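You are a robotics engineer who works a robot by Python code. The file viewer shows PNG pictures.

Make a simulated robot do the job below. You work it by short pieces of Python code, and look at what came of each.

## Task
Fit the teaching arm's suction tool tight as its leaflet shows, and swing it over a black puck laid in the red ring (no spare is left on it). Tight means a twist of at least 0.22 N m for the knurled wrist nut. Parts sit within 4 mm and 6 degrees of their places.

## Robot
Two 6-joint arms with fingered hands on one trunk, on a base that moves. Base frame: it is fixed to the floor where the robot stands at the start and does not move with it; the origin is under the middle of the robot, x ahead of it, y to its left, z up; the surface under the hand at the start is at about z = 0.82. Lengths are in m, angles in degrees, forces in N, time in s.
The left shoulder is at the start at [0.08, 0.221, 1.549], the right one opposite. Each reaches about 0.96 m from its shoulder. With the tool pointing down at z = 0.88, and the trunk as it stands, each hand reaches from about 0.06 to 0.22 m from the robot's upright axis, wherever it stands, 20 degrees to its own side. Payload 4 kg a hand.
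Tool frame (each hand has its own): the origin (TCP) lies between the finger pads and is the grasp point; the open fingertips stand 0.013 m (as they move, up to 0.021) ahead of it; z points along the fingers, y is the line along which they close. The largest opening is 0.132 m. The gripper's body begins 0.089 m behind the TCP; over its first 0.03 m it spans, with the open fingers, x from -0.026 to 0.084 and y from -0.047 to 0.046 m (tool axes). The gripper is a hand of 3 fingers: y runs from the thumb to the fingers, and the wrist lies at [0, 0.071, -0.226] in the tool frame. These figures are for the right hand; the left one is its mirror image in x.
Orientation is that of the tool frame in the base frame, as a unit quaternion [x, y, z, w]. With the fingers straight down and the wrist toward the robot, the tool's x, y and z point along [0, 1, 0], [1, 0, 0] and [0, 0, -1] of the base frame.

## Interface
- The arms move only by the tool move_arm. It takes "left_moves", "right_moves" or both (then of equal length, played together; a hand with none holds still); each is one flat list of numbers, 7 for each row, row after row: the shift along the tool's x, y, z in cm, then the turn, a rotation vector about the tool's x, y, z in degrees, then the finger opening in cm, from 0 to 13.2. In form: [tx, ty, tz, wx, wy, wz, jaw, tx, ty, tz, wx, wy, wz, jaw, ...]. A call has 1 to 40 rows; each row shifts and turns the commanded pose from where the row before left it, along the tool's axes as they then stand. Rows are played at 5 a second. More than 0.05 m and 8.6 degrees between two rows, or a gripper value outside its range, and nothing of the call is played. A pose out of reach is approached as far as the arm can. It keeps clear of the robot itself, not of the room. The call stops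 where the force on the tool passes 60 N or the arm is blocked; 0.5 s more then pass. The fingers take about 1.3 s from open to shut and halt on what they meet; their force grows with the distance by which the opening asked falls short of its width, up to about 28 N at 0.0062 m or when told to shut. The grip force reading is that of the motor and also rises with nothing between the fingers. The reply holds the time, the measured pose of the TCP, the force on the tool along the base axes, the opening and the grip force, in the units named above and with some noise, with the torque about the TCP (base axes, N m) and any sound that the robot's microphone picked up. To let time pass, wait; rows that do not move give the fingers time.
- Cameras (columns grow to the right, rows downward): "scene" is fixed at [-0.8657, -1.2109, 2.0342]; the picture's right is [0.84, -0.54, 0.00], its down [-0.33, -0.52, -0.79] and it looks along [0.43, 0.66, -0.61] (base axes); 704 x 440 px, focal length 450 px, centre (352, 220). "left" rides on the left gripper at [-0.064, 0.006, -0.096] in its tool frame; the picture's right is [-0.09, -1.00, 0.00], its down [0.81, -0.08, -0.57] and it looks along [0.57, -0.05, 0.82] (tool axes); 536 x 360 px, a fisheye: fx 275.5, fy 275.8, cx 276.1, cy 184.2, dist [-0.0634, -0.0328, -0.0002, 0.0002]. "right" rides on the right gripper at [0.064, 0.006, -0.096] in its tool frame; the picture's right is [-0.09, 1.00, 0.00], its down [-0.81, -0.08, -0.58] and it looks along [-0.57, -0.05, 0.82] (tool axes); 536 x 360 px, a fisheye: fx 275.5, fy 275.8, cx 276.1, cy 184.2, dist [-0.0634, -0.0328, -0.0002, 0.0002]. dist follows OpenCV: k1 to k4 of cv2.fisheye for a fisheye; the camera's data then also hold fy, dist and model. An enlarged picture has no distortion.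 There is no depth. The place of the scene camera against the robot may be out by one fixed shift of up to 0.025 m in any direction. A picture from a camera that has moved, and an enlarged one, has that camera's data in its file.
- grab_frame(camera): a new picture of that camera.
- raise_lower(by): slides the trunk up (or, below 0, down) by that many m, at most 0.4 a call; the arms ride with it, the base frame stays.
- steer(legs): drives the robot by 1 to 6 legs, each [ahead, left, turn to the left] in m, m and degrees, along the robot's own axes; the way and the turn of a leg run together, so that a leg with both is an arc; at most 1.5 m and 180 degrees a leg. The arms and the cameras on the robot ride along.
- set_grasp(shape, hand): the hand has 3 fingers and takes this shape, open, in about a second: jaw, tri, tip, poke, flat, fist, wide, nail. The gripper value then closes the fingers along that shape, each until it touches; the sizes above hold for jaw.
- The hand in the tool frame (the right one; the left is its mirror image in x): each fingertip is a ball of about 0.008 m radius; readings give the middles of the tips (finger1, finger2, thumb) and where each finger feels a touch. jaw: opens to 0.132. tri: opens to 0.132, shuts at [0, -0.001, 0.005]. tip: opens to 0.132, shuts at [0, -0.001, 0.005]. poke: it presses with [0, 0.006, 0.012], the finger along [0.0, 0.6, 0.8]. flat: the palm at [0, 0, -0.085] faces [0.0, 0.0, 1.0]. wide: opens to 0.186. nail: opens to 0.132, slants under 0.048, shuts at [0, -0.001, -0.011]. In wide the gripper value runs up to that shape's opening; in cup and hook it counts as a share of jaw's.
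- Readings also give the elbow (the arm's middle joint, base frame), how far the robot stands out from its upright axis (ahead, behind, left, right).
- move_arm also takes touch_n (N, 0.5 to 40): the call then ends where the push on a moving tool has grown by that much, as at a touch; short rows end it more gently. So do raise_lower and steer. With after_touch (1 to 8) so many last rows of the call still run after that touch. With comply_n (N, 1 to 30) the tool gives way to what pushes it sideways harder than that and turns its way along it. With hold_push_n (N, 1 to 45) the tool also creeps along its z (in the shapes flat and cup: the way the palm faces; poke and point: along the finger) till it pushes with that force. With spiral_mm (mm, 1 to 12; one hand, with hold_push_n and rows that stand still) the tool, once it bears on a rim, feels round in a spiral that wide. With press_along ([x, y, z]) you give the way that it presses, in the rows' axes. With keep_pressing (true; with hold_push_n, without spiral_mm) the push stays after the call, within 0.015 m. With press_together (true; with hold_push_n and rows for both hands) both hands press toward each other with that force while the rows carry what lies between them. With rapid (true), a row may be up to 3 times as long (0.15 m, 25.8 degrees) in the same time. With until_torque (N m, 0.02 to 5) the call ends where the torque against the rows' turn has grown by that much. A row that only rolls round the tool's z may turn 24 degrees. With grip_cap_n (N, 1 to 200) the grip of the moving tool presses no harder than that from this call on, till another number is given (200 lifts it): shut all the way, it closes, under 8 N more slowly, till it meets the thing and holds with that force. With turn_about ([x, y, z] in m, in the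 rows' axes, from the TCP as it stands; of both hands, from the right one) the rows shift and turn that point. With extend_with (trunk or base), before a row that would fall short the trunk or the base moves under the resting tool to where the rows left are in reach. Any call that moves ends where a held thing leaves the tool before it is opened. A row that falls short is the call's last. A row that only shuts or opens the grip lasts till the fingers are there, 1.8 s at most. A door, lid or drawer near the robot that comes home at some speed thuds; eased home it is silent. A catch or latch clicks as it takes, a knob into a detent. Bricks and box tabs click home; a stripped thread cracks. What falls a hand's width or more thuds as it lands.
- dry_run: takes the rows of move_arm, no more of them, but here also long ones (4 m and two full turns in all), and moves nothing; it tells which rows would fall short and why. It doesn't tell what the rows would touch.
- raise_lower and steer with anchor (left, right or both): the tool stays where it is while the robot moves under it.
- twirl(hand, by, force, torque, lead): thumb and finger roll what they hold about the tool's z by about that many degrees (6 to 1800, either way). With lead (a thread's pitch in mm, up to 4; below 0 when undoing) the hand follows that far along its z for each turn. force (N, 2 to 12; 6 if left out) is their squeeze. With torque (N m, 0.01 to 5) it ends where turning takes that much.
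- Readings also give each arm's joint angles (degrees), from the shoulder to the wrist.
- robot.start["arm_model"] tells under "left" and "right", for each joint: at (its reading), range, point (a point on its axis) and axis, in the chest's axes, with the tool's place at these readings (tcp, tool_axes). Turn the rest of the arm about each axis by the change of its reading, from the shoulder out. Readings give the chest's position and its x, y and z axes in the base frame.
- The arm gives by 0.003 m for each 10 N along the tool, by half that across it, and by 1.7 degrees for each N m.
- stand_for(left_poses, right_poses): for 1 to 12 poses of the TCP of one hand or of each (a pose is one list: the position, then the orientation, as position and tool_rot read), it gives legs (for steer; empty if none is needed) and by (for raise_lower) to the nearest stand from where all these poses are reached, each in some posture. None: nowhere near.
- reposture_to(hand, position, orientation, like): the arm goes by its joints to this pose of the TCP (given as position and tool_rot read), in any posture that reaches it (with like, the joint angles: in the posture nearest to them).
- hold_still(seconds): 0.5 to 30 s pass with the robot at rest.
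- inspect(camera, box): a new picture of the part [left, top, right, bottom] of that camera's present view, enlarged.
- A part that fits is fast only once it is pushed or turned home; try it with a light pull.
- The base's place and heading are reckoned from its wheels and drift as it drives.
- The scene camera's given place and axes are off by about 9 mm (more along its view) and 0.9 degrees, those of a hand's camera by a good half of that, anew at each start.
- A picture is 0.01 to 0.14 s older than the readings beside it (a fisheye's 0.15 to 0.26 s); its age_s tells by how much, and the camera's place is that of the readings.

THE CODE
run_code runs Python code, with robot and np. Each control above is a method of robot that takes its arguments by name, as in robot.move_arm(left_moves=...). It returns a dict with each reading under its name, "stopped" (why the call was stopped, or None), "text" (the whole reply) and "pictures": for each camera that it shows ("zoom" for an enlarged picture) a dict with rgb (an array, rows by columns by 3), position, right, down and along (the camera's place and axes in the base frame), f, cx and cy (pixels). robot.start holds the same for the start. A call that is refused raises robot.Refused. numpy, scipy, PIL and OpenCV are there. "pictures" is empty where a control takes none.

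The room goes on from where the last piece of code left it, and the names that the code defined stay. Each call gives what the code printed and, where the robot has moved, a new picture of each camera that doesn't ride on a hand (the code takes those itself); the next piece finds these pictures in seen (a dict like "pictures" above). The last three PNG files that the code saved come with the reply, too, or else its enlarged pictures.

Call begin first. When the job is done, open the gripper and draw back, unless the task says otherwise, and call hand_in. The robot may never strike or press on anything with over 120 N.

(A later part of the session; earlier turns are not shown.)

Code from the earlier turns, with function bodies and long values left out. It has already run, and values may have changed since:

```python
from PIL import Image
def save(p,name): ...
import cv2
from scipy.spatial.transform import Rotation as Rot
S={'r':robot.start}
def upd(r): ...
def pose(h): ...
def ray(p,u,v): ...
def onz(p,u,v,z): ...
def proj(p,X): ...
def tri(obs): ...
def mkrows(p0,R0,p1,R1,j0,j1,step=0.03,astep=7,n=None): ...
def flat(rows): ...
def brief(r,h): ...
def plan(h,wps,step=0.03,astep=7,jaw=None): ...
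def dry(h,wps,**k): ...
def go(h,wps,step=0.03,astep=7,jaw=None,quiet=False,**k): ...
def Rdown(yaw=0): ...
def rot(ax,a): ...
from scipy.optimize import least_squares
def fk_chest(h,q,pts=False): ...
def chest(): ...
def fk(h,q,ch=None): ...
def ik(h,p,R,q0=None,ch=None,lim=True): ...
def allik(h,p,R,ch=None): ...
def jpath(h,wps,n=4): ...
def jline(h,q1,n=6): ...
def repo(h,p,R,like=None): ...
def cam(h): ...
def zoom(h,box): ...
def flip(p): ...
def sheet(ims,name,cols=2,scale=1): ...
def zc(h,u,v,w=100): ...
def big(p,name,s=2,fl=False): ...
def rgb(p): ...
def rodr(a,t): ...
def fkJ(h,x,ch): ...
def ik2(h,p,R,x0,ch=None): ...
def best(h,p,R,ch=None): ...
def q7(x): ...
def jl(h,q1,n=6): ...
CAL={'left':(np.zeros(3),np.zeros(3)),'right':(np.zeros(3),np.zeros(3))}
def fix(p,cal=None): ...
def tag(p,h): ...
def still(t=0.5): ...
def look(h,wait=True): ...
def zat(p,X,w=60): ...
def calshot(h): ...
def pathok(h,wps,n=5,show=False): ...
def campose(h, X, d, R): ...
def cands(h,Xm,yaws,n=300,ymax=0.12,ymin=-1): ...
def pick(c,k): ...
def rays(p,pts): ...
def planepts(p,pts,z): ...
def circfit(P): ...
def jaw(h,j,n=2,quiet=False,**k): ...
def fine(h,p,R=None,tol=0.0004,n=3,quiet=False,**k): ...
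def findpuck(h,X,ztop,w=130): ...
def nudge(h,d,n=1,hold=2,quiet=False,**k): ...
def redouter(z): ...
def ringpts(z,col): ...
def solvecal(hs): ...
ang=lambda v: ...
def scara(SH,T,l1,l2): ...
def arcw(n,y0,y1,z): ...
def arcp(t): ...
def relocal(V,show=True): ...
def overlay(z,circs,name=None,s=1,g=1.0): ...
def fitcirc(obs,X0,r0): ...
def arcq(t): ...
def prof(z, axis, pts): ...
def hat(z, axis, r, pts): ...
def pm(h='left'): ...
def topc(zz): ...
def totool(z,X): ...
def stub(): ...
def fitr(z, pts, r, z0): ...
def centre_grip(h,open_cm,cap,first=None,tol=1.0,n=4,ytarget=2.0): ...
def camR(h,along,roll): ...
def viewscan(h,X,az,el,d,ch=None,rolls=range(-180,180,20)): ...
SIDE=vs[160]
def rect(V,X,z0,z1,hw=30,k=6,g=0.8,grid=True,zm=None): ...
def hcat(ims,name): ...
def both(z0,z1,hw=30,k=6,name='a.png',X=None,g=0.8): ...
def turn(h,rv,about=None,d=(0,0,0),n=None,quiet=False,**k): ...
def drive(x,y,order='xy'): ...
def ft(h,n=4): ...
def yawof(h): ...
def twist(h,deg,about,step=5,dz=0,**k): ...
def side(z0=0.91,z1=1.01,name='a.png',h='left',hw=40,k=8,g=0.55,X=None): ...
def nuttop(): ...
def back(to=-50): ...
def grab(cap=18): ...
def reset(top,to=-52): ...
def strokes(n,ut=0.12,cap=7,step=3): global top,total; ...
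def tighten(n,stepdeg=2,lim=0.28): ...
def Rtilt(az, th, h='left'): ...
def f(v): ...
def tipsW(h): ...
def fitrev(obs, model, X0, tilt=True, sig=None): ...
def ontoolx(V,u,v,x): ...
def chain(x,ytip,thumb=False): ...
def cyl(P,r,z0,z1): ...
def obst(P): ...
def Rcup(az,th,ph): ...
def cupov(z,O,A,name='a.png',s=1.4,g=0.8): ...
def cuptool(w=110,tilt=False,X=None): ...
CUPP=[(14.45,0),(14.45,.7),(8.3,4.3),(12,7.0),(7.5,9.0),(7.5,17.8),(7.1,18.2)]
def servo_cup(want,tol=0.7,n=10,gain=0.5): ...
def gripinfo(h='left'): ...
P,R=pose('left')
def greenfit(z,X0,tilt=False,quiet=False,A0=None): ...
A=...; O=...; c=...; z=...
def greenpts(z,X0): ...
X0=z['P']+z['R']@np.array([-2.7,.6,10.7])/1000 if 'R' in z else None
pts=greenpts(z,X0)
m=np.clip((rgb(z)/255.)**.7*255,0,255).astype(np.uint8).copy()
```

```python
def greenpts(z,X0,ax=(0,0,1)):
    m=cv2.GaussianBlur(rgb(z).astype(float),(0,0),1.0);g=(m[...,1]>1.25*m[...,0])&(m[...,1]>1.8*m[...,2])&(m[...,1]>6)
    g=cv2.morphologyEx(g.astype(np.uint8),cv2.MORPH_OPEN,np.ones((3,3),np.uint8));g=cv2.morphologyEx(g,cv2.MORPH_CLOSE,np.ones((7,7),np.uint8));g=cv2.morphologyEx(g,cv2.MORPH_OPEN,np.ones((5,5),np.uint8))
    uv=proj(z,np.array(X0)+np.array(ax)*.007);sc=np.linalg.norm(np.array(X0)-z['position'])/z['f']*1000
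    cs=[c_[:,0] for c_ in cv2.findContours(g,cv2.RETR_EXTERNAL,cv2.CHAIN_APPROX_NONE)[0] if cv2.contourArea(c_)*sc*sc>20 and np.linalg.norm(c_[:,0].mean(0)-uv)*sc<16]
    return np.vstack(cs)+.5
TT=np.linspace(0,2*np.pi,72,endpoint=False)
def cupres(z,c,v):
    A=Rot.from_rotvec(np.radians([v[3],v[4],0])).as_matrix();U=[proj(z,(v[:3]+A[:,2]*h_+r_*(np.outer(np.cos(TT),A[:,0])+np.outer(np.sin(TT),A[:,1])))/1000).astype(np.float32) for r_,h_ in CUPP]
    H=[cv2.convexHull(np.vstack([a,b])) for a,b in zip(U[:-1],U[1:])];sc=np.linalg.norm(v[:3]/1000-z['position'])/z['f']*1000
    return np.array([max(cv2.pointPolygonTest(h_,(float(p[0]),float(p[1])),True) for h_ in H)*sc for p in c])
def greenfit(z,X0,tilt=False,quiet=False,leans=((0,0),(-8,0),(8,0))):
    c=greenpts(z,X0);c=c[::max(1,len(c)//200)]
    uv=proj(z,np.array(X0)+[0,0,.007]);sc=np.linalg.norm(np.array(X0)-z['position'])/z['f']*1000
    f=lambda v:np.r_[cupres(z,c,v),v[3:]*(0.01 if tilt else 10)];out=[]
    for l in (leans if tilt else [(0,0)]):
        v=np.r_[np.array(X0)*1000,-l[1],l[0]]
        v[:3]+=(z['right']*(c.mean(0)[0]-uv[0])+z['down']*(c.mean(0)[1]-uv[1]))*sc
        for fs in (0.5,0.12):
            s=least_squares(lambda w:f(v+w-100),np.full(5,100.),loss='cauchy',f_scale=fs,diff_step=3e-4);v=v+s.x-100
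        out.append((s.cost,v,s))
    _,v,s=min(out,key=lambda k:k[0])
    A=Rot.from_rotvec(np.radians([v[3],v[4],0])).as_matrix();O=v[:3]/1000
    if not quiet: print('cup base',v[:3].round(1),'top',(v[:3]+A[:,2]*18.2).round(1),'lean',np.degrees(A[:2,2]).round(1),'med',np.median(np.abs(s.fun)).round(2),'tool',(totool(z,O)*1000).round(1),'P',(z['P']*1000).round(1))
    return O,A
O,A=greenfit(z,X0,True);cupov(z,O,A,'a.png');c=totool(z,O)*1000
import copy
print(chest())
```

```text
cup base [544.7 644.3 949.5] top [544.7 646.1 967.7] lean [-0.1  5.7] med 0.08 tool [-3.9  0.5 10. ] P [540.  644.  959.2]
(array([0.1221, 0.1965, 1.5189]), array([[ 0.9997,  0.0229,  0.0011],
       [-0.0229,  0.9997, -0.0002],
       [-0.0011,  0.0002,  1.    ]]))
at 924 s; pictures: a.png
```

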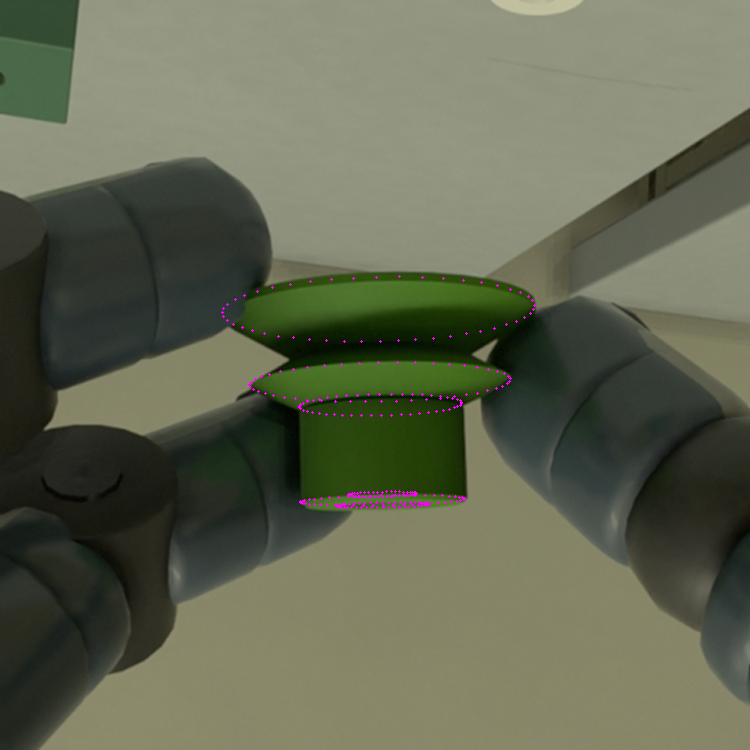

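```python
CA=z['R'].T@A[:,2]  # cup axis in tool frame
print('CA',CA)
def Rup(az):
    R=Rtilt(az,47);a=R@CA;ax=np.cross(a,[0,0,1]);return rot(ax/np.linalg.norm(ax),np.degrees(np.arcsin(np.linalg.norm(ax))))@R
def chs(x,y,zz): return (np.array([x,y,zz]),np.eye(3))
W0=np.array([0.582,-0.007,0.873])
for bx,by in [(0.0,0),(0.05,0),(0.05,-0.1),(0.0,-0.1),(0.05,0.08)]:
  for zz in (1.45,1.52):
    s=''
    for az in (-40,-20,0):
        x,m,Ps=ik2('left',W0,Rup(az),[37,-24,112,-34,-37,-80],chs(bx,by,zz));s+=f' | {az}: {x.round(0)} m{m:.0f} elb{(Ps[2]-[bx,by,0]).round(2)}'
    print(bx,by,zz,s)
print(SIDE)
```

```text
CA [ 0.7399 -0.0935 -0.6662]
0.0 0 1.45  | -40: [-30.  -1.  87. -55. -45. -58.] m60 elb[0.1  0.2  1.08] | -20: [-38.   5.  81. -63. -69. -40.] m46 elb[0.13 0.18 1.08] | 0: [-43.  14.  69. -63. -90. -26.] m25 elb[0.17 0.14 1.1 ]
0.0 0 1.52  | -40: [-30.   2.  71. -67. -39. -42.] m46 elb[0.12 0.19 1.15] | -20: [-38.   8.  64. -68. -63. -27.] m39 elb[0.15 0.16 1.15] | 0: [-43.  19.  49. -64. -83. -13.] m24 elb[0.19 0.11 1.18]
0.05 0 1.45  | -40: [-34.  -7.  94. -56. -49. -55.] m53 elb[0.07 0.23 1.07] | -20: [-43.  -1.  88. -63. -74. -39.] m41 elb[0.1  0.2  1.07] | 0: [-47.   8.  77. -62. -95. -26.] m20 elb[0.14 0.16 1.08]
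0.05 0 1.52  | -40: [-34.  -4.  79. -67. -43. -40.] m54 elb[0.08 0.21 1.14] | -20: [-43.   2.  72. -67. -68. -27.] m47 elb[0.11 0.19 1.15] | 0: [-47.  12.  60. -62. -88. -14.] m27 elb[0.15 0.14 1.16]
0.05 -0.1 1.45  | -40: [-17. -14. 100. -46. -35. -70.] m47 elb[0.03 0.24 1.08] | -20: [-29. -10.  97. -61. -61. -46.] m50 elb[0.05 0.24 1.07] | 0: [-36.  -3.  89. -63. -86. -33.] m29 elb[0.09 0.21 1.07]
0.05 -0.1 1.52  | -40: [-17. -11.  85. -62. -28. -52.] m55 elb[0.04 0.23 1.14] | -20: [-29.  -7.  82. -68. -56. -33.] m57 elb[0.07 0.23 1.14] | 0: [-36.   0.  74. -65. -80. -21.] m35 elb[0.11 0.2  1.15]
0.0 -0.1 1.45  | -40: [-15.  -7.  93. -43. -34. -74.] m54 elb[0.07 0.22 1.07] | -20: [-25.  -4.  90. -60. -58. -48.] m57 elb[0.09 0.21 1.07] | 0: [-32.   4.  82. -63. -81. -34.] m34 elb[0.13 0.19 1.08]
0.0 -0.1 1.52  | -40: [-15.  -4.  78. -60. -26. -55.] m53 elb[0.09 0.22 1.14] | -20: [-25.  -1.  75. -68. -53. -34.] m50 elb[0.11 0.21 1.15] | 0: [-32.   7.  66. -66. -76. -22.] m39 elb[0.15 0.18 1.15]
0.05 0.08 1.45  | -40: [-44.   1.  86. -60. -57. -48.] m58 elb[0.11 0.19 1.08] | -20: [-51.   8.  77. -63. -80. -34.] m35 elb[0.13 0.15 1.08] | 0: [-54.  18.  62. -61. -98. -20.] m17 elb[0.17 0.1  1.11]
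0.05 0.08 1.52  | -40: [-44.   4.  70. -68. -51. -34.] m45 elb[0.12 0.18 1.15] | -20: [-51.  12.  60. -66. -74. -21.] m35 elb[0.15 0.13 1.16] | 0: [-54.  25.  39. -60. -90.  -5.] m14 elb[0.19 0.06 1.2 ]
(array([ 0.5861, -0.1111,  0.988 ]), array([[ 0.3629, -0.9108,  0.1967],
       [-0.6894, -0.1204,  0.7143],
       [-0.6269, -0.3948, -0.6716]]), array([ 11.3839, -10.8135,  97.1622,  73.6364, -52.2791, 137.8113]))
at 924 s; pictures: none, as the robot has not moved
```

```python
print(CAL)
def handpts(h,p,R,op=0.0):
    # rough hull points of the hand in world
    sx=1 if h=='right' else -1
    pts=[[0,0,.015],[.02,.02,.005],[-.02,.02,.005],[0,-.02,.005],[.028,.062,-.05],[-.028,.062,-.05],[0,-.062,-.05]]
    for x in (-.03,.09):
        for y in (-.05,.05):
            for z_ in (-.085,-.13): pts.append([x*sx,y,z_])
    pts+= [[0,0.071,-.226]]
    return p+np.array(pts)@R.T
Xb=np.array([0.582,-0.007,0.885]);ch=chs(0.05,-0.05,1.52)
for az in (90,110,130):
  for el in (15,28):
    al=np.array([np.cos(np.radians(az))*np.cos(np.radians(el)),np.sin(np.radians(az))*np.cos(np.radians(el)),-np.sin(np.radians(el))])
    for ro in range(-180,180,20):
        R=camR('right',al,ro);p=campose('right',Xb,0.2,R);x,m,Ps=best('right',p,R,ch);H=handpts('right',p,R)
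        if m>5 and H[:,2].min()>0.86: print(az,el,ro,p.round(3),'z',R[:,2].round(2),'x',R[:,0].round(2),x.round(0),round(m),'minz',H[:,2].min().round(3),'wr',Ps[4].round(2),'elb',Ps[2].round(2))
```

```text
{'left': (array([0.0001, 0.0006, 0.0002]), array([-0.002 ,  0.0018, -0.0054])), 'right': (array([-0.0064, -0.0038,  0.0086]), array([ 0.002 ,  0.0117, -0.0061]))}
90 15 -160 [ 0.582 -0.089  0.905] z [-0.19  0.65 -0.73] x [-0.2  -0.76 -0.62] [  -5.    9.   76.   33.  -55. -166.] 6 minz 0.894 wr [ 0.56 -0.23  1.09] elb [ 0.22 -0.26  1.16]
90 15 -140 [ 0.581 -0.089  0.905] z [-0.37  0.68 -0.64] x [-0.46 -0.73 -0.51] [  -4.   17.   64.   28.  -67. -152.] 20 minz 0.884 wr [ 0.61 -0.23  1.09] elb [ 0.27 -0.26  1.17]
90 15 -120 [ 0.58  -0.089  0.905] z [-0.5   0.72 -0.49] x [-0.66 -0.68 -0.32] [  -3.   28.   44.   27.  -74. -143.] 19 minz 0.878 wr [ 0.65 -0.24  1.07] elb [ 0.34 -0.26  1.21]
90 15 100 [ 0.584 -0.089  0.907] z [ 0.56  0.77 -0.31] x [ 0.82 -0.56  0.1 ] [  2.   7.  44. 126. -82.  37.] 19 minz 0.861 wr [ 0.45 -0.28  0.91] elb [ 0.21 -0.27  1.15]
90 15 120 [ 0.584 -0.089  0.906] z [ 0.5   0.72 -0.49] x [ 0.75 -0.64 -0.17] [ -0.  -1.  64. 122. -59.  60.] 39 minz 0.873 wr [ 0.44 -0.27  0.96] elb [ 0.15 -0.27  1.14]
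90 15 140 [ 0.584 -0.089  0.905] z [ 0.37  0.68 -0.64] x [ 0.59 -0.7  -0.4 ] [ -2.  -4.  76. 106. -41.  90.] 51 minz 0.881 wr [ 0.45 -0.26  1.  ] elb [ 0.14 -0.27  1.14]
90 15 160 [ 0.583 -0.089  0.905] z [ 0.2   0.65 -0.73] x [ 0.36 -0.74 -0.56] [ -4.  -3.  82.  73. -35. 134.] 38 minz 0.882 wr [ 0.47 -0.25  1.04] elb [ 0.15 -0.27  1.14]
90 28 -160 [ 0.582 -0.083  0.923] z [-0.19  0.47 -0.86] x [-0.2  -0.88 -0.44] [ -12.    9.   83.   14.  -61. -154.] 18 minz 0.91 wr [ 0.56 -0.18  1.14] elb [ 0.22 -0.25  1.16]
90 28 -140 [ 0.581 -0.082  0.923] z [-0.37  0.52 -0.77] x [-0.46 -0.82 -0.34] [ -10.   17.   73.   12.  -74. -141.] 31 minz 0.908 wr [ 0.61 -0.18  1.14] elb [ 0.27 -0.24  1.17]
90 28 -120 [ 0.58  -0.082  0.923] z [-0.5   0.59 -0.64] x [-0.66 -0.73 -0.16] [  -9.   26.   57.   13.  -82. -132.] 32 minz 0.905 wr [ 0.65 -0.19  1.12] elb [ 0.32 -0.24  1.2 ]
90 28 -100 [ 0.58  -0.082  0.924] z [-0.56  0.68 -0.47] x [-0.79 -0.61  0.07] [  -7.   38.   30.   17.  -84. -124.] 5 minz 0.893 wr [ 0.69 -0.21  1.09] elb [ 0.39 -0.24  1.25]
90 28 80 [ 0.584 -0.081  0.925] z [ 0.56  0.77 -0.3 ] x [ 0.79 -0.4   0.47] [  3.   7.  49. 112. -89.  25.] 24 minz 0.875 wr [ 0.47 -0.29  0.93] elb [ 0.21 -0.28  1.15]
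90 28 100 [ 0.584 -0.082  0.925] z [ 0.56  0.68 -0.47] x [ 0.82 -0.53  0.22] [ -0.  -2.  67. 114. -68.  45.] 42 minz 0.889 wr [ 0.45 -0.27  0.97] elb [ 0.15 -0.27  1.14]
90 28 120 [ 0.584 -0.082  0.924] z [ 0.5   0.59 -0.64] x [ 0.75 -0.66 -0.02] [ -4.  -6.  80. 106. -47.  69.] 55 minz 0.905 wr [ 0.44 -0.25  1.01] elb [ 0.12 -0.27  1.14]
90 28 140 [ 0.584 -0.082  0.923] z [ 0.37  0.52 -0.77] x [ 0.59 -0.77 -0.23] [ -8.  -7.  88.  81. -32. 107.] 59 minz 0.903 wr [ 0.45 -0.23  1.06] elb [ 0.12 -0.27  1.14]
90 28 160 [ 0.583 -0.082  0.923] z [ 0.2   0.47 -0.86] x [ 0.36 -0.85 -0.38] [-11.  -4.  91.  42. -33. 157.] 15 minz 0.904 wr [ 0.47 -0.21  1.09] elb [ 0.14 -0.27  1.14]
110 15 -180 [ 0.61  -0.084  0.905] z [-0.22  0.61 -0.76] x [ 0.34 -0.69 -0.64] [ -3.  16.  63.  57. -57. 150.] 22 minz 0.887 wr [ 0.6  -0.25  1.07] elb [ 0.27 -0.26  1.17]
110 15 120 [ 0.612 -0.083  0.906] z [ 0.22  0.84 -0.49] x [ 0.92 -0.34 -0.17] [  4.  18.  38. 108. -81.  64.] 13 minz 0.873 wr [ 0.54 -0.3   0.96] elb [ 0.28 -0.28  1.18]
110 15 140 [ 0.612 -0.083  0.905] z [ 0.11  0.76 -0.64] x [ 0.8  -0.45 -0.4 ] [  2.  12.  57.  96. -65.  92.] 32 minz 0.881 wr [ 0.54 -0.29  1.  ] elb [ 0.24 -0.28  1.16]
110 15 160 [ 0.611 -0.084  0.905] z [-0.04  0.68 -0.73] x [ 0.59 -0.57 -0.56] [ -0.  12.  64.  77. -57. 122.] 39 minz 0.882 wr [ 0.56 -0.27  1.04] elb [ 0.24 -0.27  1.16]
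110 28 -180 [ 0.608 -0.078  0.923] z [-0.15  0.43 -0.89] x [ 0.39 -0.8  -0.45] [ -8.  12.  77.  39. -56. 161.] 11 minz 0.908 wr [ 0.58 -0.2   1.12] elb [ 0.24 -0.25  1.16]
110 28 -140 [ 0.607 -0.078  0.923] z [-0.52  0.36 -0.77] x [-0.15 -0.93 -0.34] [ -11.   29.   54.   17.  -72. -163.] 9 minz 0.908 wr [ 0.67 -0.16  1.14] elb [ 0.34 -0.23  1.21]
110 28 100 [ 0.61  -0.076  0.925] z [ 0.3   0.83 -0.47] x [ 0.95 -0.22  0.22] [  4.  17.  43. 103. -90.  47.] 18 minz 0.889 wr [ 0.55 -0.3   0.97] elb [ 0.27 -0.28  1.17]
110 28 120 [ 0.61  -0.077  0.924] z [ 0.26  0.72 -0.64] x [ 0.93 -0.36 -0.02] [  1.   9.  63.  97. -71.  72.] 38 minz 0.905 wr [ 0.53 -0.28  1.01] elb [ 0.22 -0.27  1.16]
110 28 140 [ 0.609 -0.077  0.923] z [ 0.17  0.61 -0.77] x [ 0.82 -0.52 -0.23] [ -2.   6.  74.  82. -57. 100.] 49 minz 0.903 wr [ 0.53 -0.26  1.06] elb [ 0.2  -0.27  1.15]
110 28 160 [ 0.609 -0.078  0.923] z [ 0.02  0.51 -0.86] x [ 0.63 -0.67 -0.38] [ -6.   7.  78.  60. -52. 132.] 40 minz 0.904 wr [ 0.55 -0.23  1.09] elb [ 0.21 -0.26  1.15]
130 28 -180 [ 0.631 -0.065  0.923] z [-0.29  0.35 -0.89] x [ 0.64 -0.62 -0.45] [ -9.  25.  59.  48. -66. 140.] 32 minz 0.908 wr [ 0.65 -0.19  1.12] elb [ 0.31 -0.24  1.2 ]
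130 28 -160 [ 0.63  -0.065  0.923] z [-0.45  0.24 -0.86] x [ 0.41 -0.8  -0.44] [-12.  32.  50.  32. -67. 161.] 11 minz 0.91 wr [ 0.68 -0.16  1.14] elb [ 0.35 -0.22  1.22]
130 28 140 [ 0.632 -0.064  0.923] z [-0.05  0.63 -0.77] x [ 0.95 -0.21 -0.23] [ -1.  23.  51.  81. -76.  90.] 26 minz 0.903 wr [ 0.62 -0.26  1.06] elb [ 0.3  -0.27  1.19]
130 28 160 [ 0.631 -0.064  0.923] z [-0.15  0.49 -0.86] x [ 0.82 -0.42 -0.38] [ -5.  21.  59.  65. -68. 115.] 34 minz 0.904 wr [ 0.63 -0.23  1.09] elb [ 0.3  -0.26  1.19]
at 924 s; pictures: none, as the robot has not moved
```

```python
drive(0.05,-0.05,'xy')
gripinfo()
Ru=Rup(-10)
wps=[((0.48,0.22,0.96),Rup(0)),((0.49,0.01,0.95),Ru)]
print(pathok('left',wps+[((0.53,0.0,0.90),None),(W0,None)],show=True))
al=lambda az,el:np.array([np.cos(np.radians(az))*np.cos(np.radians(el)),np.sin(np.radians(az))*np.cos(np.radians(el)),-np.sin(np.radians(el))])
RS=camR('right',al(105,18),150);PS=campose('right',Xb,0.215,RS);print(PS)
print(pathok('right',[((0.55,-0.22,1.02),RS),(PS+[0,-0.02,0.04],None),(PS,None)],show=True))
```

```text
[0.0502, -0.0451, -2.2] None [0.4618, -0.4055, 1.051] [0.4726, 0.3948, 0.9599]
[[-0.0127, 0.0173, 0.0045], [0.0124, 0.0071, 0.0047], [0.0005, -0.0195, 0.0036]] [[-0.0071, 0.0131, 0.0031], [0.0066, 0.0037, 0.0039], [-0.001, -0.0131, 0.005]] g 8.4 F [-0.36, 0.34, 0.08]
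[0.48 0.22 0.96] [-10. -30. 114. -63. -62. -42.] 32.9 32.4 wrist [0.31 0.14 1.1 ] elb [-0.02  0.2   1.17]
[0.49 0.01 0.95] [-49. -15. 102. -63. -90. -31.] 25.2 25.2 wrist [ 0.31 -0.04  1.09] elb [0.09 0.22 1.15]
[0.53 0.   0.9 ] [-44.  -8.  88. -64. -82. -26.] 32.6 25.2 wrist [ 0.35 -0.05  1.04] elb [0.12 0.18 1.14]
[ 0.582 -0.007  0.873] [-39.  -0.  75. -66. -76. -24.] 39.4 25.2 wrist [ 0.4  -0.06  1.02] elb [0.16 0.15 1.14]
25.166934304287054
[ 0.608  -0.0985  0.9141]
[ 0.55 -0.22  1.02] [ 19.  -1.  97.  75. -77. 128.] 37.6 14.9 wrist [ 0.47 -0.4   1.15] elb [ 0.15 -0.28  1.14]
[ 0.608 -0.119  0.954] [  3.   6.  79.  78. -59. 119.] 52.7 14.9 wrist [ 0.53 -0.3   1.08] elb [ 0.19 -0.28  1.15]
[ 0.608 -0.099  0.914] [ -0.   7.  70.  83. -55. 111.] 44.8 14.9 wrist [ 0.53 -0.28  1.04] elb [ 0.2  -0.27  1.15]
14.935939543246263
at 928 s; pictures: scene
```

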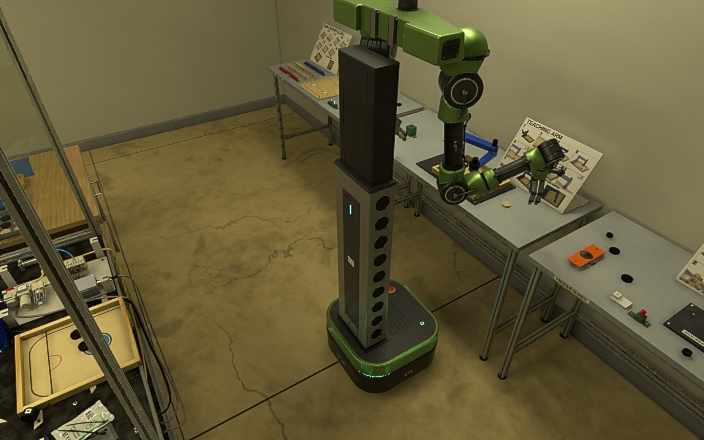

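```python
r=go('left',[((0.50,0.22,0.96),Rup(0)),((0.49,0.01,0.95),Ru)],step=0.02,astep=4);print(r['text'][:200])
gripinfo()
r=go('right',[((0.55,-0.22,1.02),RS),(PS+[0,-0.03,0.04],None)])
VL=look('left');VR=look('right',False);big(VL,'a.png',fl=True);big(VR,'b.png',fl=True)
```

```text
left t 928.2 p [0.4727 0.3971 0.958 ] y [ 0.162 -0.987  0.003] z [ 0.723  0.116 -0.681] F [-0.4, 0.0, 0.0] T [0.0, 0.01, -0.05] op 0.0171 g 8.3 J [36.8, -23.9, 0.0, 112.4, -33.9, -37.3, -79.8] STOP None
clock: 928.2
left_position: [0.4727, 0.3971, 0.958]
left_tool_rot: [0.914, 0.075, 0.398, -0.031]
left_ft_force: [-0.4, 0.0, 0.0]
left_torque: [0.0, 0.01, -0.05]
left_opening: 0.0171
left_grip_force: 8
[[-0.0122, 0.0182, 0.0048], [0.0124, 0.0071, 0.0047], [0.0005, -0.0195, 0.0036]] [[-0.0068, 0.0133, 0.0032], [0.0066, 0.0047, 0.0041], [-0.0009, -0.013, 0.005]] g 8.3 F [-0.31, -0.42, -0.18]
right t 931.8 p [ 0.6098 -0.1294  0.9537] y [-0.74  -0.43  -0.517] z [ 0.117  0.675 -0.729] F [0.0, 0.5, 0.0] T [0.02, -0.01, -0.02] op 0.0614 g 0.0 J [4.2, 5.5, 0.0, 79.6, 78.0, -60.5, 119.1] STOP None
at 932 s; pictures: scene, a.png, b.png
```

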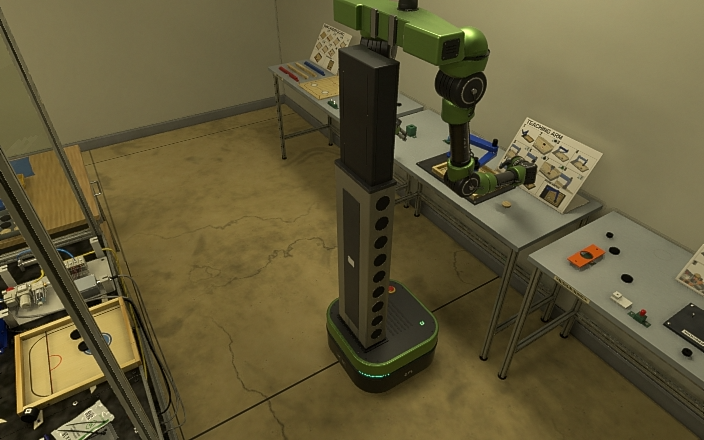

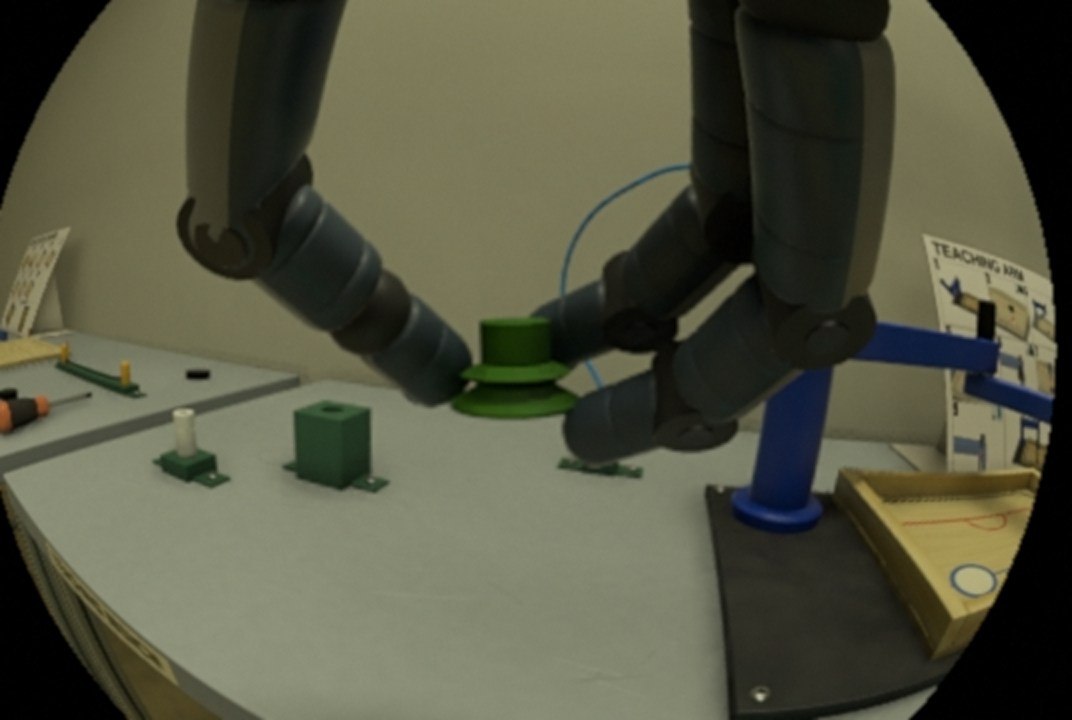

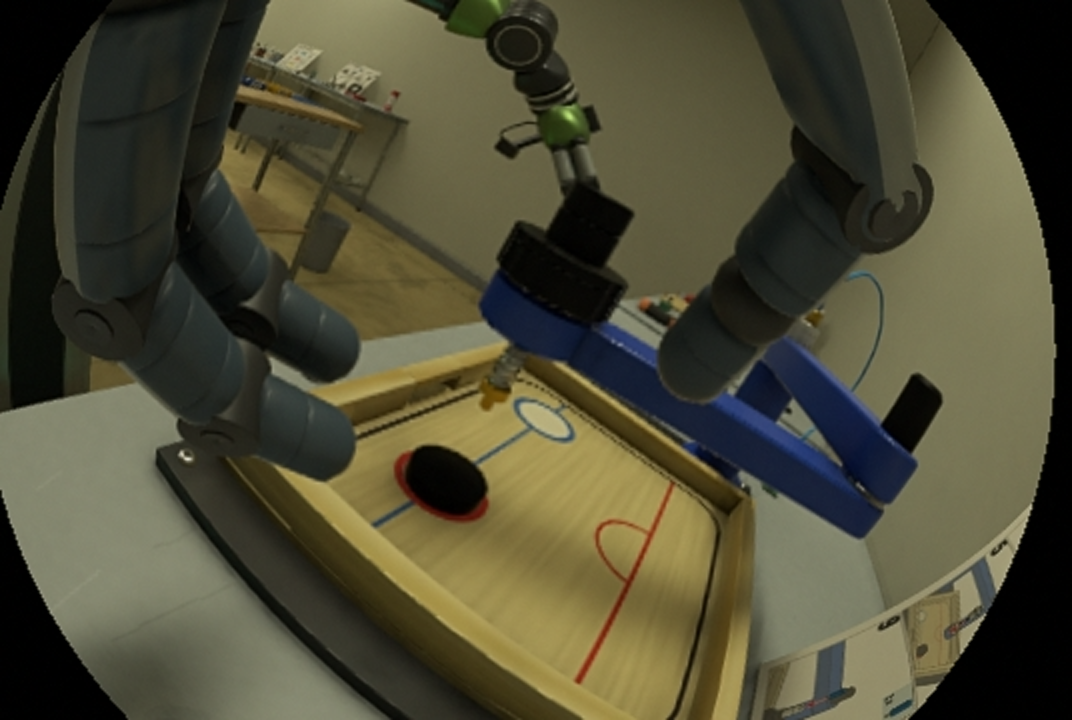

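```python
def dry(h,wps,step=0.03,astep=7):
    rows=plan(h,wps,step,astep,None);r=robot.dry_run(**{h+'_moves':flat(rows[:40])});print(len(rows),r['text'][:700]);return r
dry('left',[((0.50,0.22,0.96),Rup(0)),((0.49,0.01,0.95),Ru)],0.02,4)
wps=[((0.55,0.38,0.96),None),((0.55,0.22,0.96),Rup(0)),((0.52,0.10,0.95),Ru),((0.50,0.01,0.94),Ru)]
dry('left',wps,0.02,4);pathok('left',wps,show=True)
```

```text
20 left hand would fall short: row 1, 2, 3, 4, 5, 6, 7, 8, 9, 10, 11, 12, 13, 14, 15, 16, 17, 18, 19, 20 (row 1: the arm would meet the robot's body; short by 0.02 m and 1.0 degrees; another posture of the arm reaches the last pose; with extend_with the robot looks for a place from which the rows are in reach)
left fingertips at the last pose, as now bent (base frame): [[0.483, -0.006, 0.938], [0.5, -0.001, 0.957], [0.497, 0.028, 0.951]]
24 every row is in reach
left fingertips at the last pose, as now bent (base frame): [[0.493, -0.006, 0.928], [0.51, 0.0, 0.947], [0.506, 0.029, 0.941]]
[0.55 0.38 0.96] [ 25. -14. 105. -43. -47. -68.] 41.9 36.5 wrist [0.4  0.28 1.11] elb [0.08 0.15 1.15]
[0.55 0.22 0.96] [ -6. -20. 108. -60. -62. -48.] 39.4 36.5 wrist [0.38 0.14 1.1 ] elb [0.05 0.18 1.15]
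[0.52 0.1  0.95] [-29. -21. 107. -63. -72. -39.] 40.3 36.5 wrist [0.34 0.05 1.09] elb [0.05 0.22 1.15]
[0.5  0.01 0.94] [-47. -14. 100. -63. -88. -31.] 27.1 27.1 wrist [ 0.32 -0.04  1.08] elb [0.1  0.21 1.15]
at 932 s; pictures: scene
```

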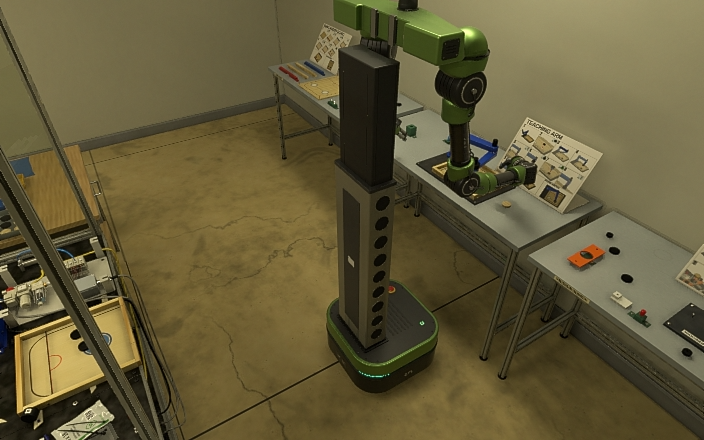

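```python
wps=[((0.55,0.38,0.96),None),((0.55,0.24,0.96),Rup(0)),((0.51,0.11,0.95),Ru),((0.50,0.0,0.93),Ru)]
r=go('left',wps,step=0.02,astep=4)
gripinfo()
VL=look('left');VR=look('right',False);big(VL,'a.png',fl=True);big(VR,'b.png',fl=True)
print(relocal(VR))
```

```text
left t 937.8 p [0.499  0.0008 0.9307] y [-0.171 -0.981 -0.094] z [ 0.742 -0.065 -0.667] F [0.4, -0.2, -0.6] T [0.0, 0.02, 0.02] op 0.0165 g 8.0 J [-49.4, -13.1, 0.0, 97.7, -63.3, -89.3, -28.3] STOP None
[[-0.0115, 0.0168, 0.0045], [0.0124, 0.0071, 0.0047], [0.0004, -0.018, 0.0043]] [[-0.0065, 0.0137, 0.0031], [0.0064, 0.0041, 0.0043], [-0.0008, -0.0122, 0.0039]] g 8.4 F [0.04, -0.5, -0.05]
red [579.0673  -8.7475] 25.1 0.11
blue [583.1453 130.851 ] 20.94 0.13
{'red': array([ 0.5791, -0.0087,  0.8352]), 'blue': array([0.5831, 0.1309, 0.8352])}
at 939 s; pictures: scene, a.png, b.png
```

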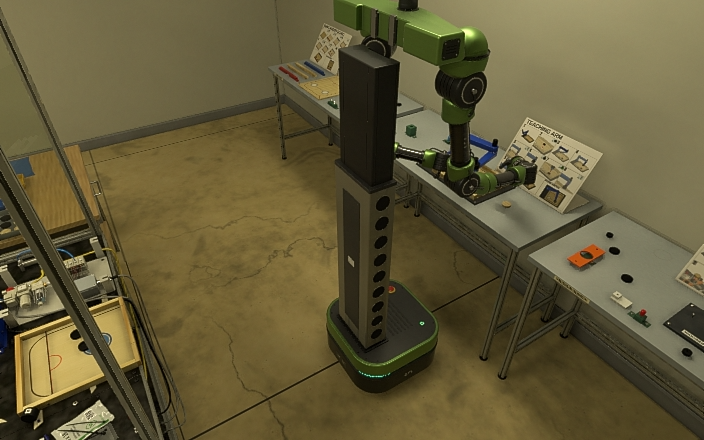

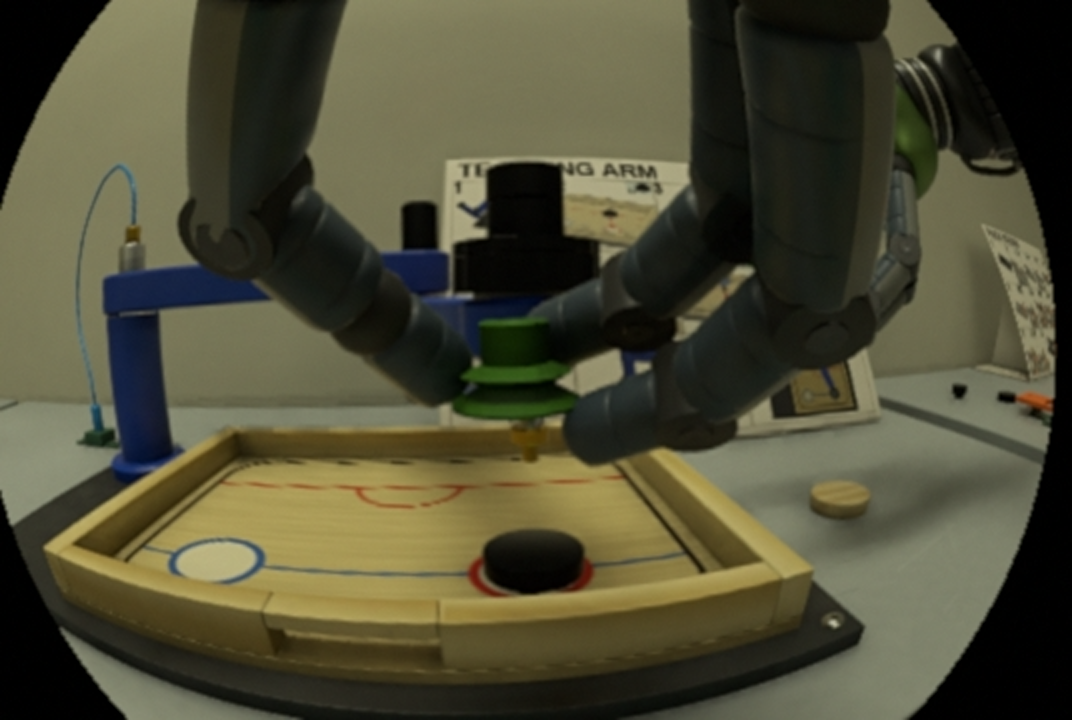

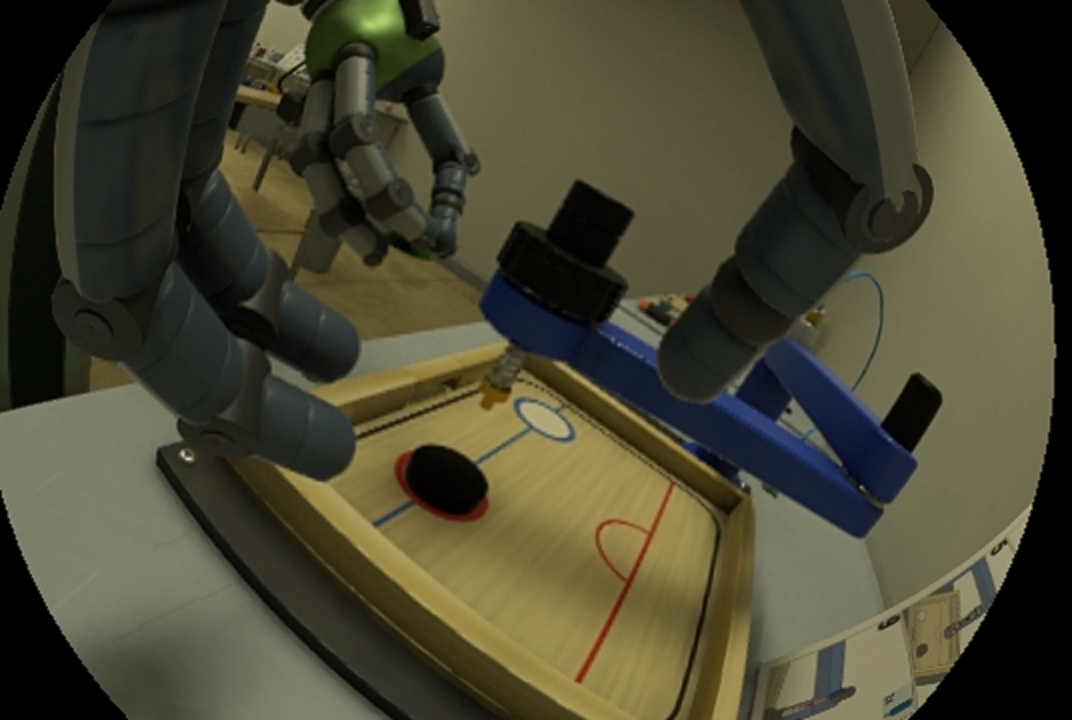

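```python
WR=np.array([0.579,-0.010,0.93])
Xb=np.array([0.579,-0.010,0.885])
RS=camR('right',al(115,20),150);PS=campose('right',Xb,0.215,RS);print(PS,pathok('right',[(PS,RS)],show=True))
r=go('right',[(PS,RS)],step=0.015)
r=go('left',[((0.53,-0.006,0.90),None)],step=0.01)
both(0.84,0.93,hw=35,k=7)
big(look('right'),'b.png',fl=True)
```

```text
[ 0.62  -0.095  0.917] [  0.  15.  62.  81. -64. 108.] 36.9 36.9 wrist [ 0.57 -0.28  1.05] elb [ 0.25 -0.27  1.17]
[ 0.6201 -0.0946  0.9174] 36.88505374873199
right t 940.1 p [ 0.62   -0.094   0.9181] y [-0.652 -0.558 -0.513] z [ 0.004  0.675 -0.738] F [-0.3, -0.4, 0.2] T [0.02, -0.01, 0.05] op 0.0614 g 0.1 J [0.3, 13.6, 0.0, 63.5, 81.1, -64.5, 108.5] STOP None
left t 941.6 p [ 0.5311 -0.0089  0.9022] y [-0.17  -0.981 -0.092] z [ 0.744 -0.067 -0.665] F [-0.6, 0.0, -0.8] T [0.0, 0.02, 0.0] op 0.0158 g 8.5 J [-46.0, -7.7, 0.0, 87.8, -63.8, -84.2, -25.7] STOP None
s right [0.9  0.43 0.  ] s left [-0.09 -1.    0.  ] P [ 0.5313 -0.0088  0.9021]
at 943 s; pictures: scene, a.png, b.png
```

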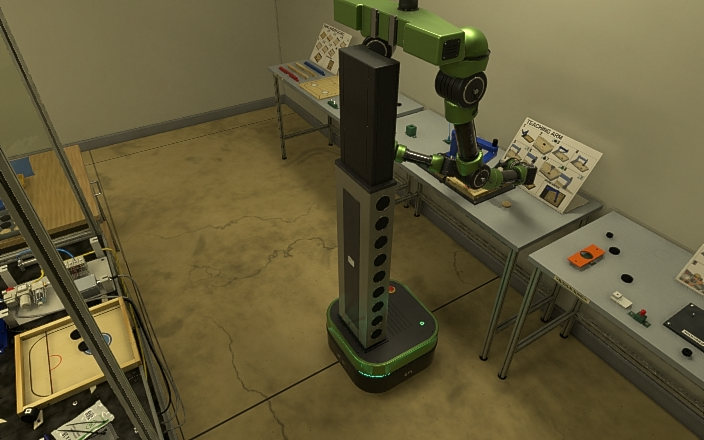

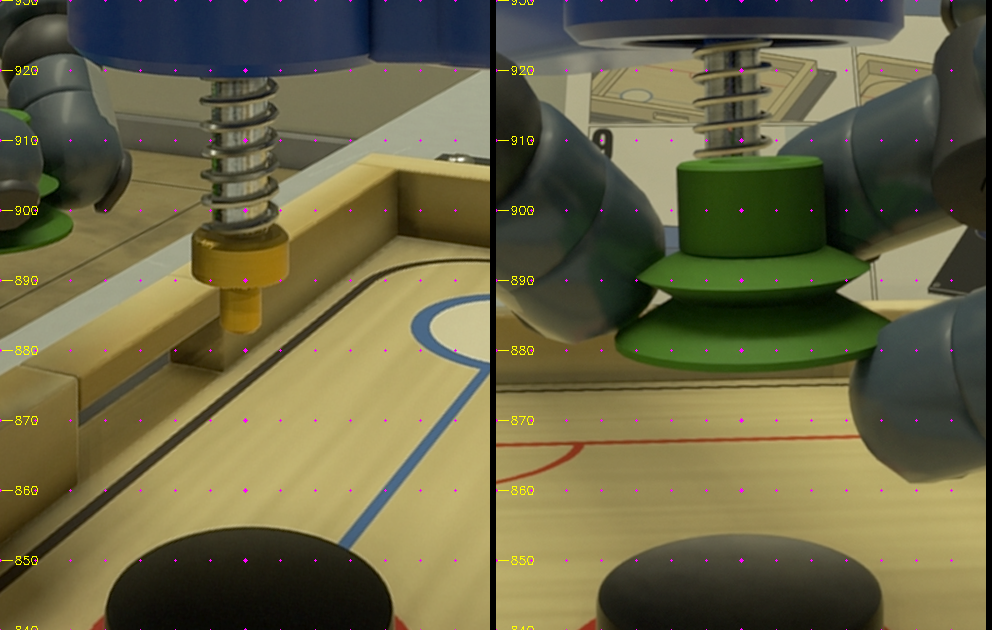

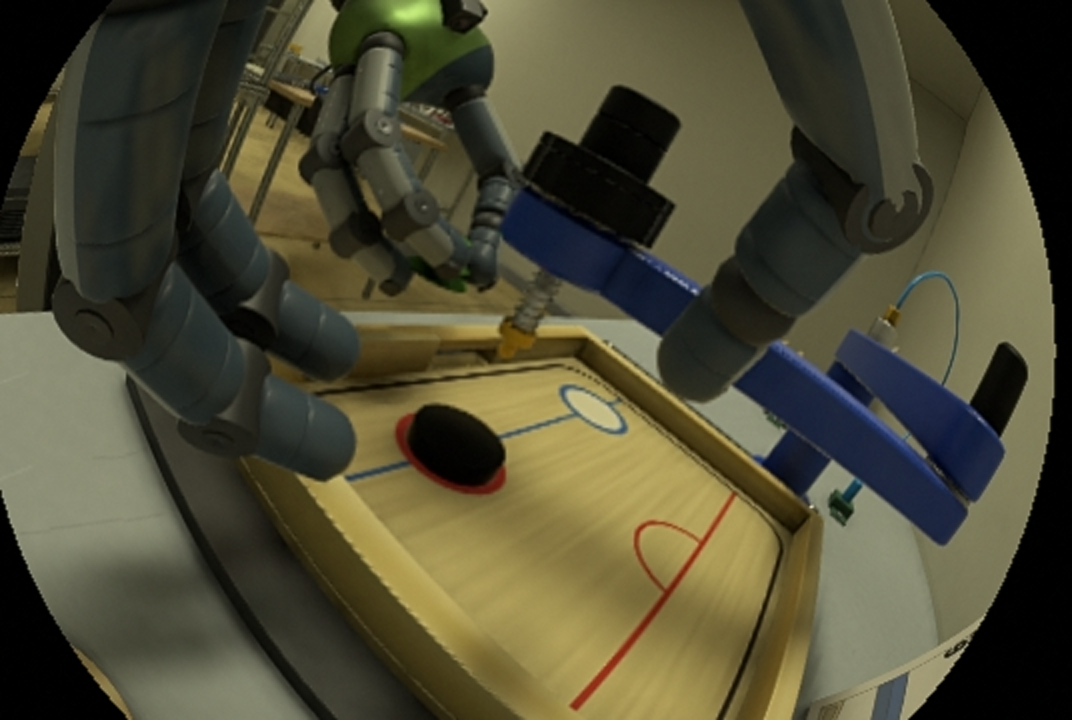

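```python
WR=np.array([0.5775,-0.0085,0.93])
c,z,O,A=cuptool(w=150,tilt=True,X=c);cupov(z,O,A,'a.png');gripinfo()
P,R=pose('left');T=np.array(S['r']['left_fingertips'])@R.T*1000
top=(O+A[:,2]*.0182-P)*1000
print('top rel P',top,'tips rel P',T.round(1),'tips rel top',(T-top).round(1))
VR=look('right');zr=zat(VR,O+[0,0,.008],80);Image.fromarray(cupov(zr,O,A,None)).save('b.png')
```

```text
cup base [534.3  -7.8 891.4] top [534.3  -7.2 909.6] lean [-0.   1.9] med 0.13 tool [-6.2 -0.5  9.4] P [531.2  -8.8 902.2]
[[-0.0115, 0.0168, 0.0045], [0.0124, 0.0071, 0.0047], [0.0004, -0.018, 0.0043]] [[-0.0076, 0.0129, 0.0031], [0.0069, 0.0034, 0.0045], [-0.0012, -0.0123, 0.0052]] g 8.7 F [-0.12, -0.06, -0.13]
top rel P [3.0823 1.6062 7.4246] tips rel P [[ -6.9 -14.7 -13.1]
 [ 10.3  -9.5   5.4]
 [  6.5  17.3  -0.9]] tips rel top [[-10.  -16.3 -20.5]
 [  7.2 -11.1  -2. ]
 [  3.4  15.7  -8.3]]
at 944 s; pictures: scene, a.png, b.png
```

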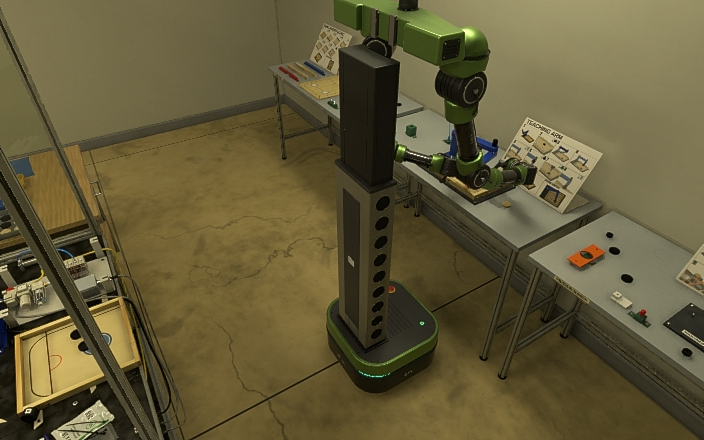

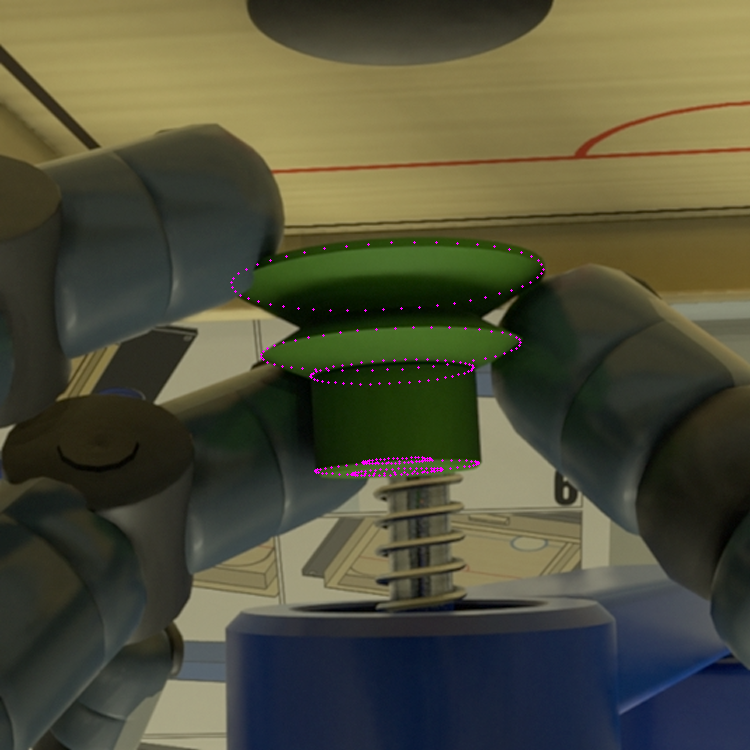

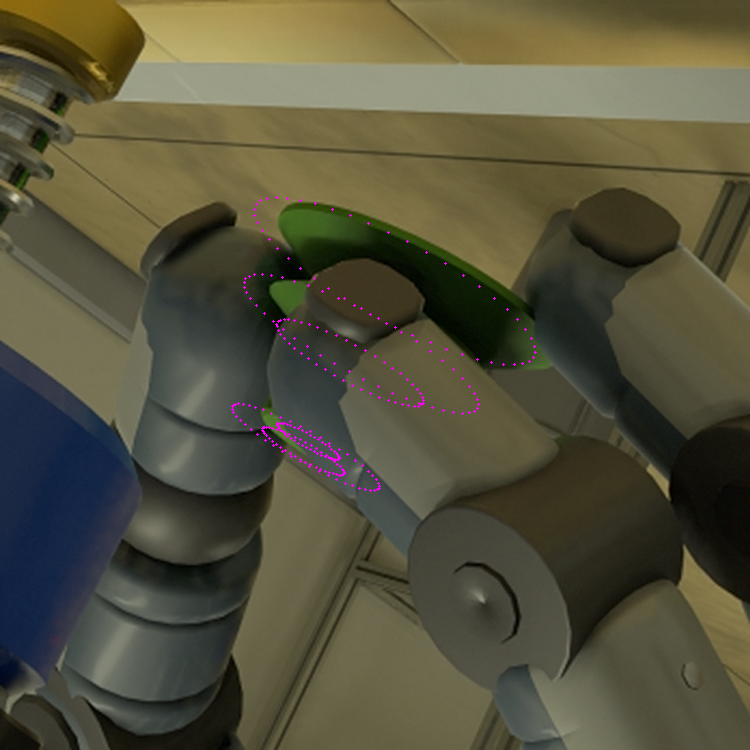

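```python
r=go('left',[((0.553,-0.012,0.890),None),((0.558,-0.012,0.873),None)],step=0.006,touch_n=3)
both(0.84,0.92,hw=35,k=7)
gripinfo()
```

```text
left t 946.4 p [ 0.5561 -0.0114  0.8698] y [-0.17  -0.981 -0.094] z [ 0.742 -0.065 -0.667] F [0.7, -0.1, -0.3] T [-0.01, 0.03, 0.01] op 0.0158 g 8.8 J [-43.1, -3.1, 0.0, 77.8, -65.0, -79.3, -22.1] STOP None
s right [0.9  0.44 0.  ] s left [-0.07 -1.    0.  ] P [ 0.5561 -0.0117  0.8697]
[[-0.0115, 0.0168, 0.0045], [0.0124, 0.0071, 0.0047], [0.0004, -0.018, 0.0043]] [[-0.0073, 0.0128, 0.0026], [0.0072, 0.0041, 0.0039], [-0.0006, -0.0129, 0.0052]] g 8.4 F [-0.13, 0.16, 0.03]
at 947 s; pictures: scene, a.png
```

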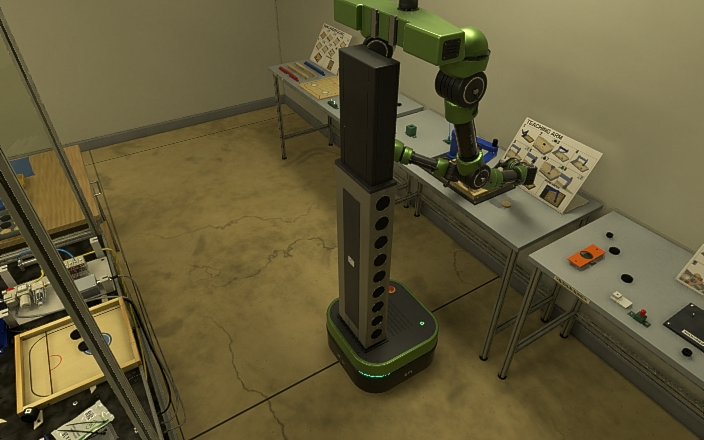

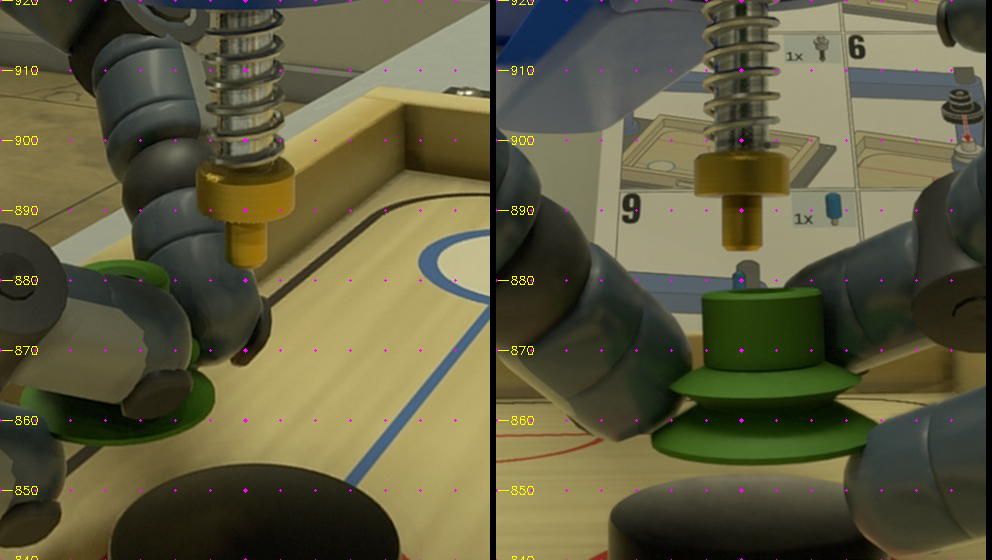

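```python
nudge('left',(8,0,2),n=3,touch_n=3)
nudge('left',(10,0,0),n=4,touch_n=3)
both(0.845,0.905,hw=25,k=11)
c,z,O,A=cuptool(w=150,tilt=True,X=c)
```

```text
left nudge (8, 0, 2) -> [565.  -12.  874.1] F [-0.17, 0.28, 0.06] T [0.02, -0.03, 0.01] op 0.0158 
left nudge (10, 0, 0) -> [574.  -13.2 872.8] F [0.23, 0.56, 0.09] T [0.0, -0.01, -0.01] op 0.0158 
s right [0.9  0.44 0.  ] s left [-0.06 -1.    0.  ] P [ 0.5739 -0.0131  0.873 ]
cup base [580.1 -12.8 863.7] top [580.4 -12.2 881.9] lean [1.  1.9] med 0.09 tool [-2.9 -0.5 10.7] P [573.9 -13.1 872.9]
at 951 s; pictures: scene, a.png
```

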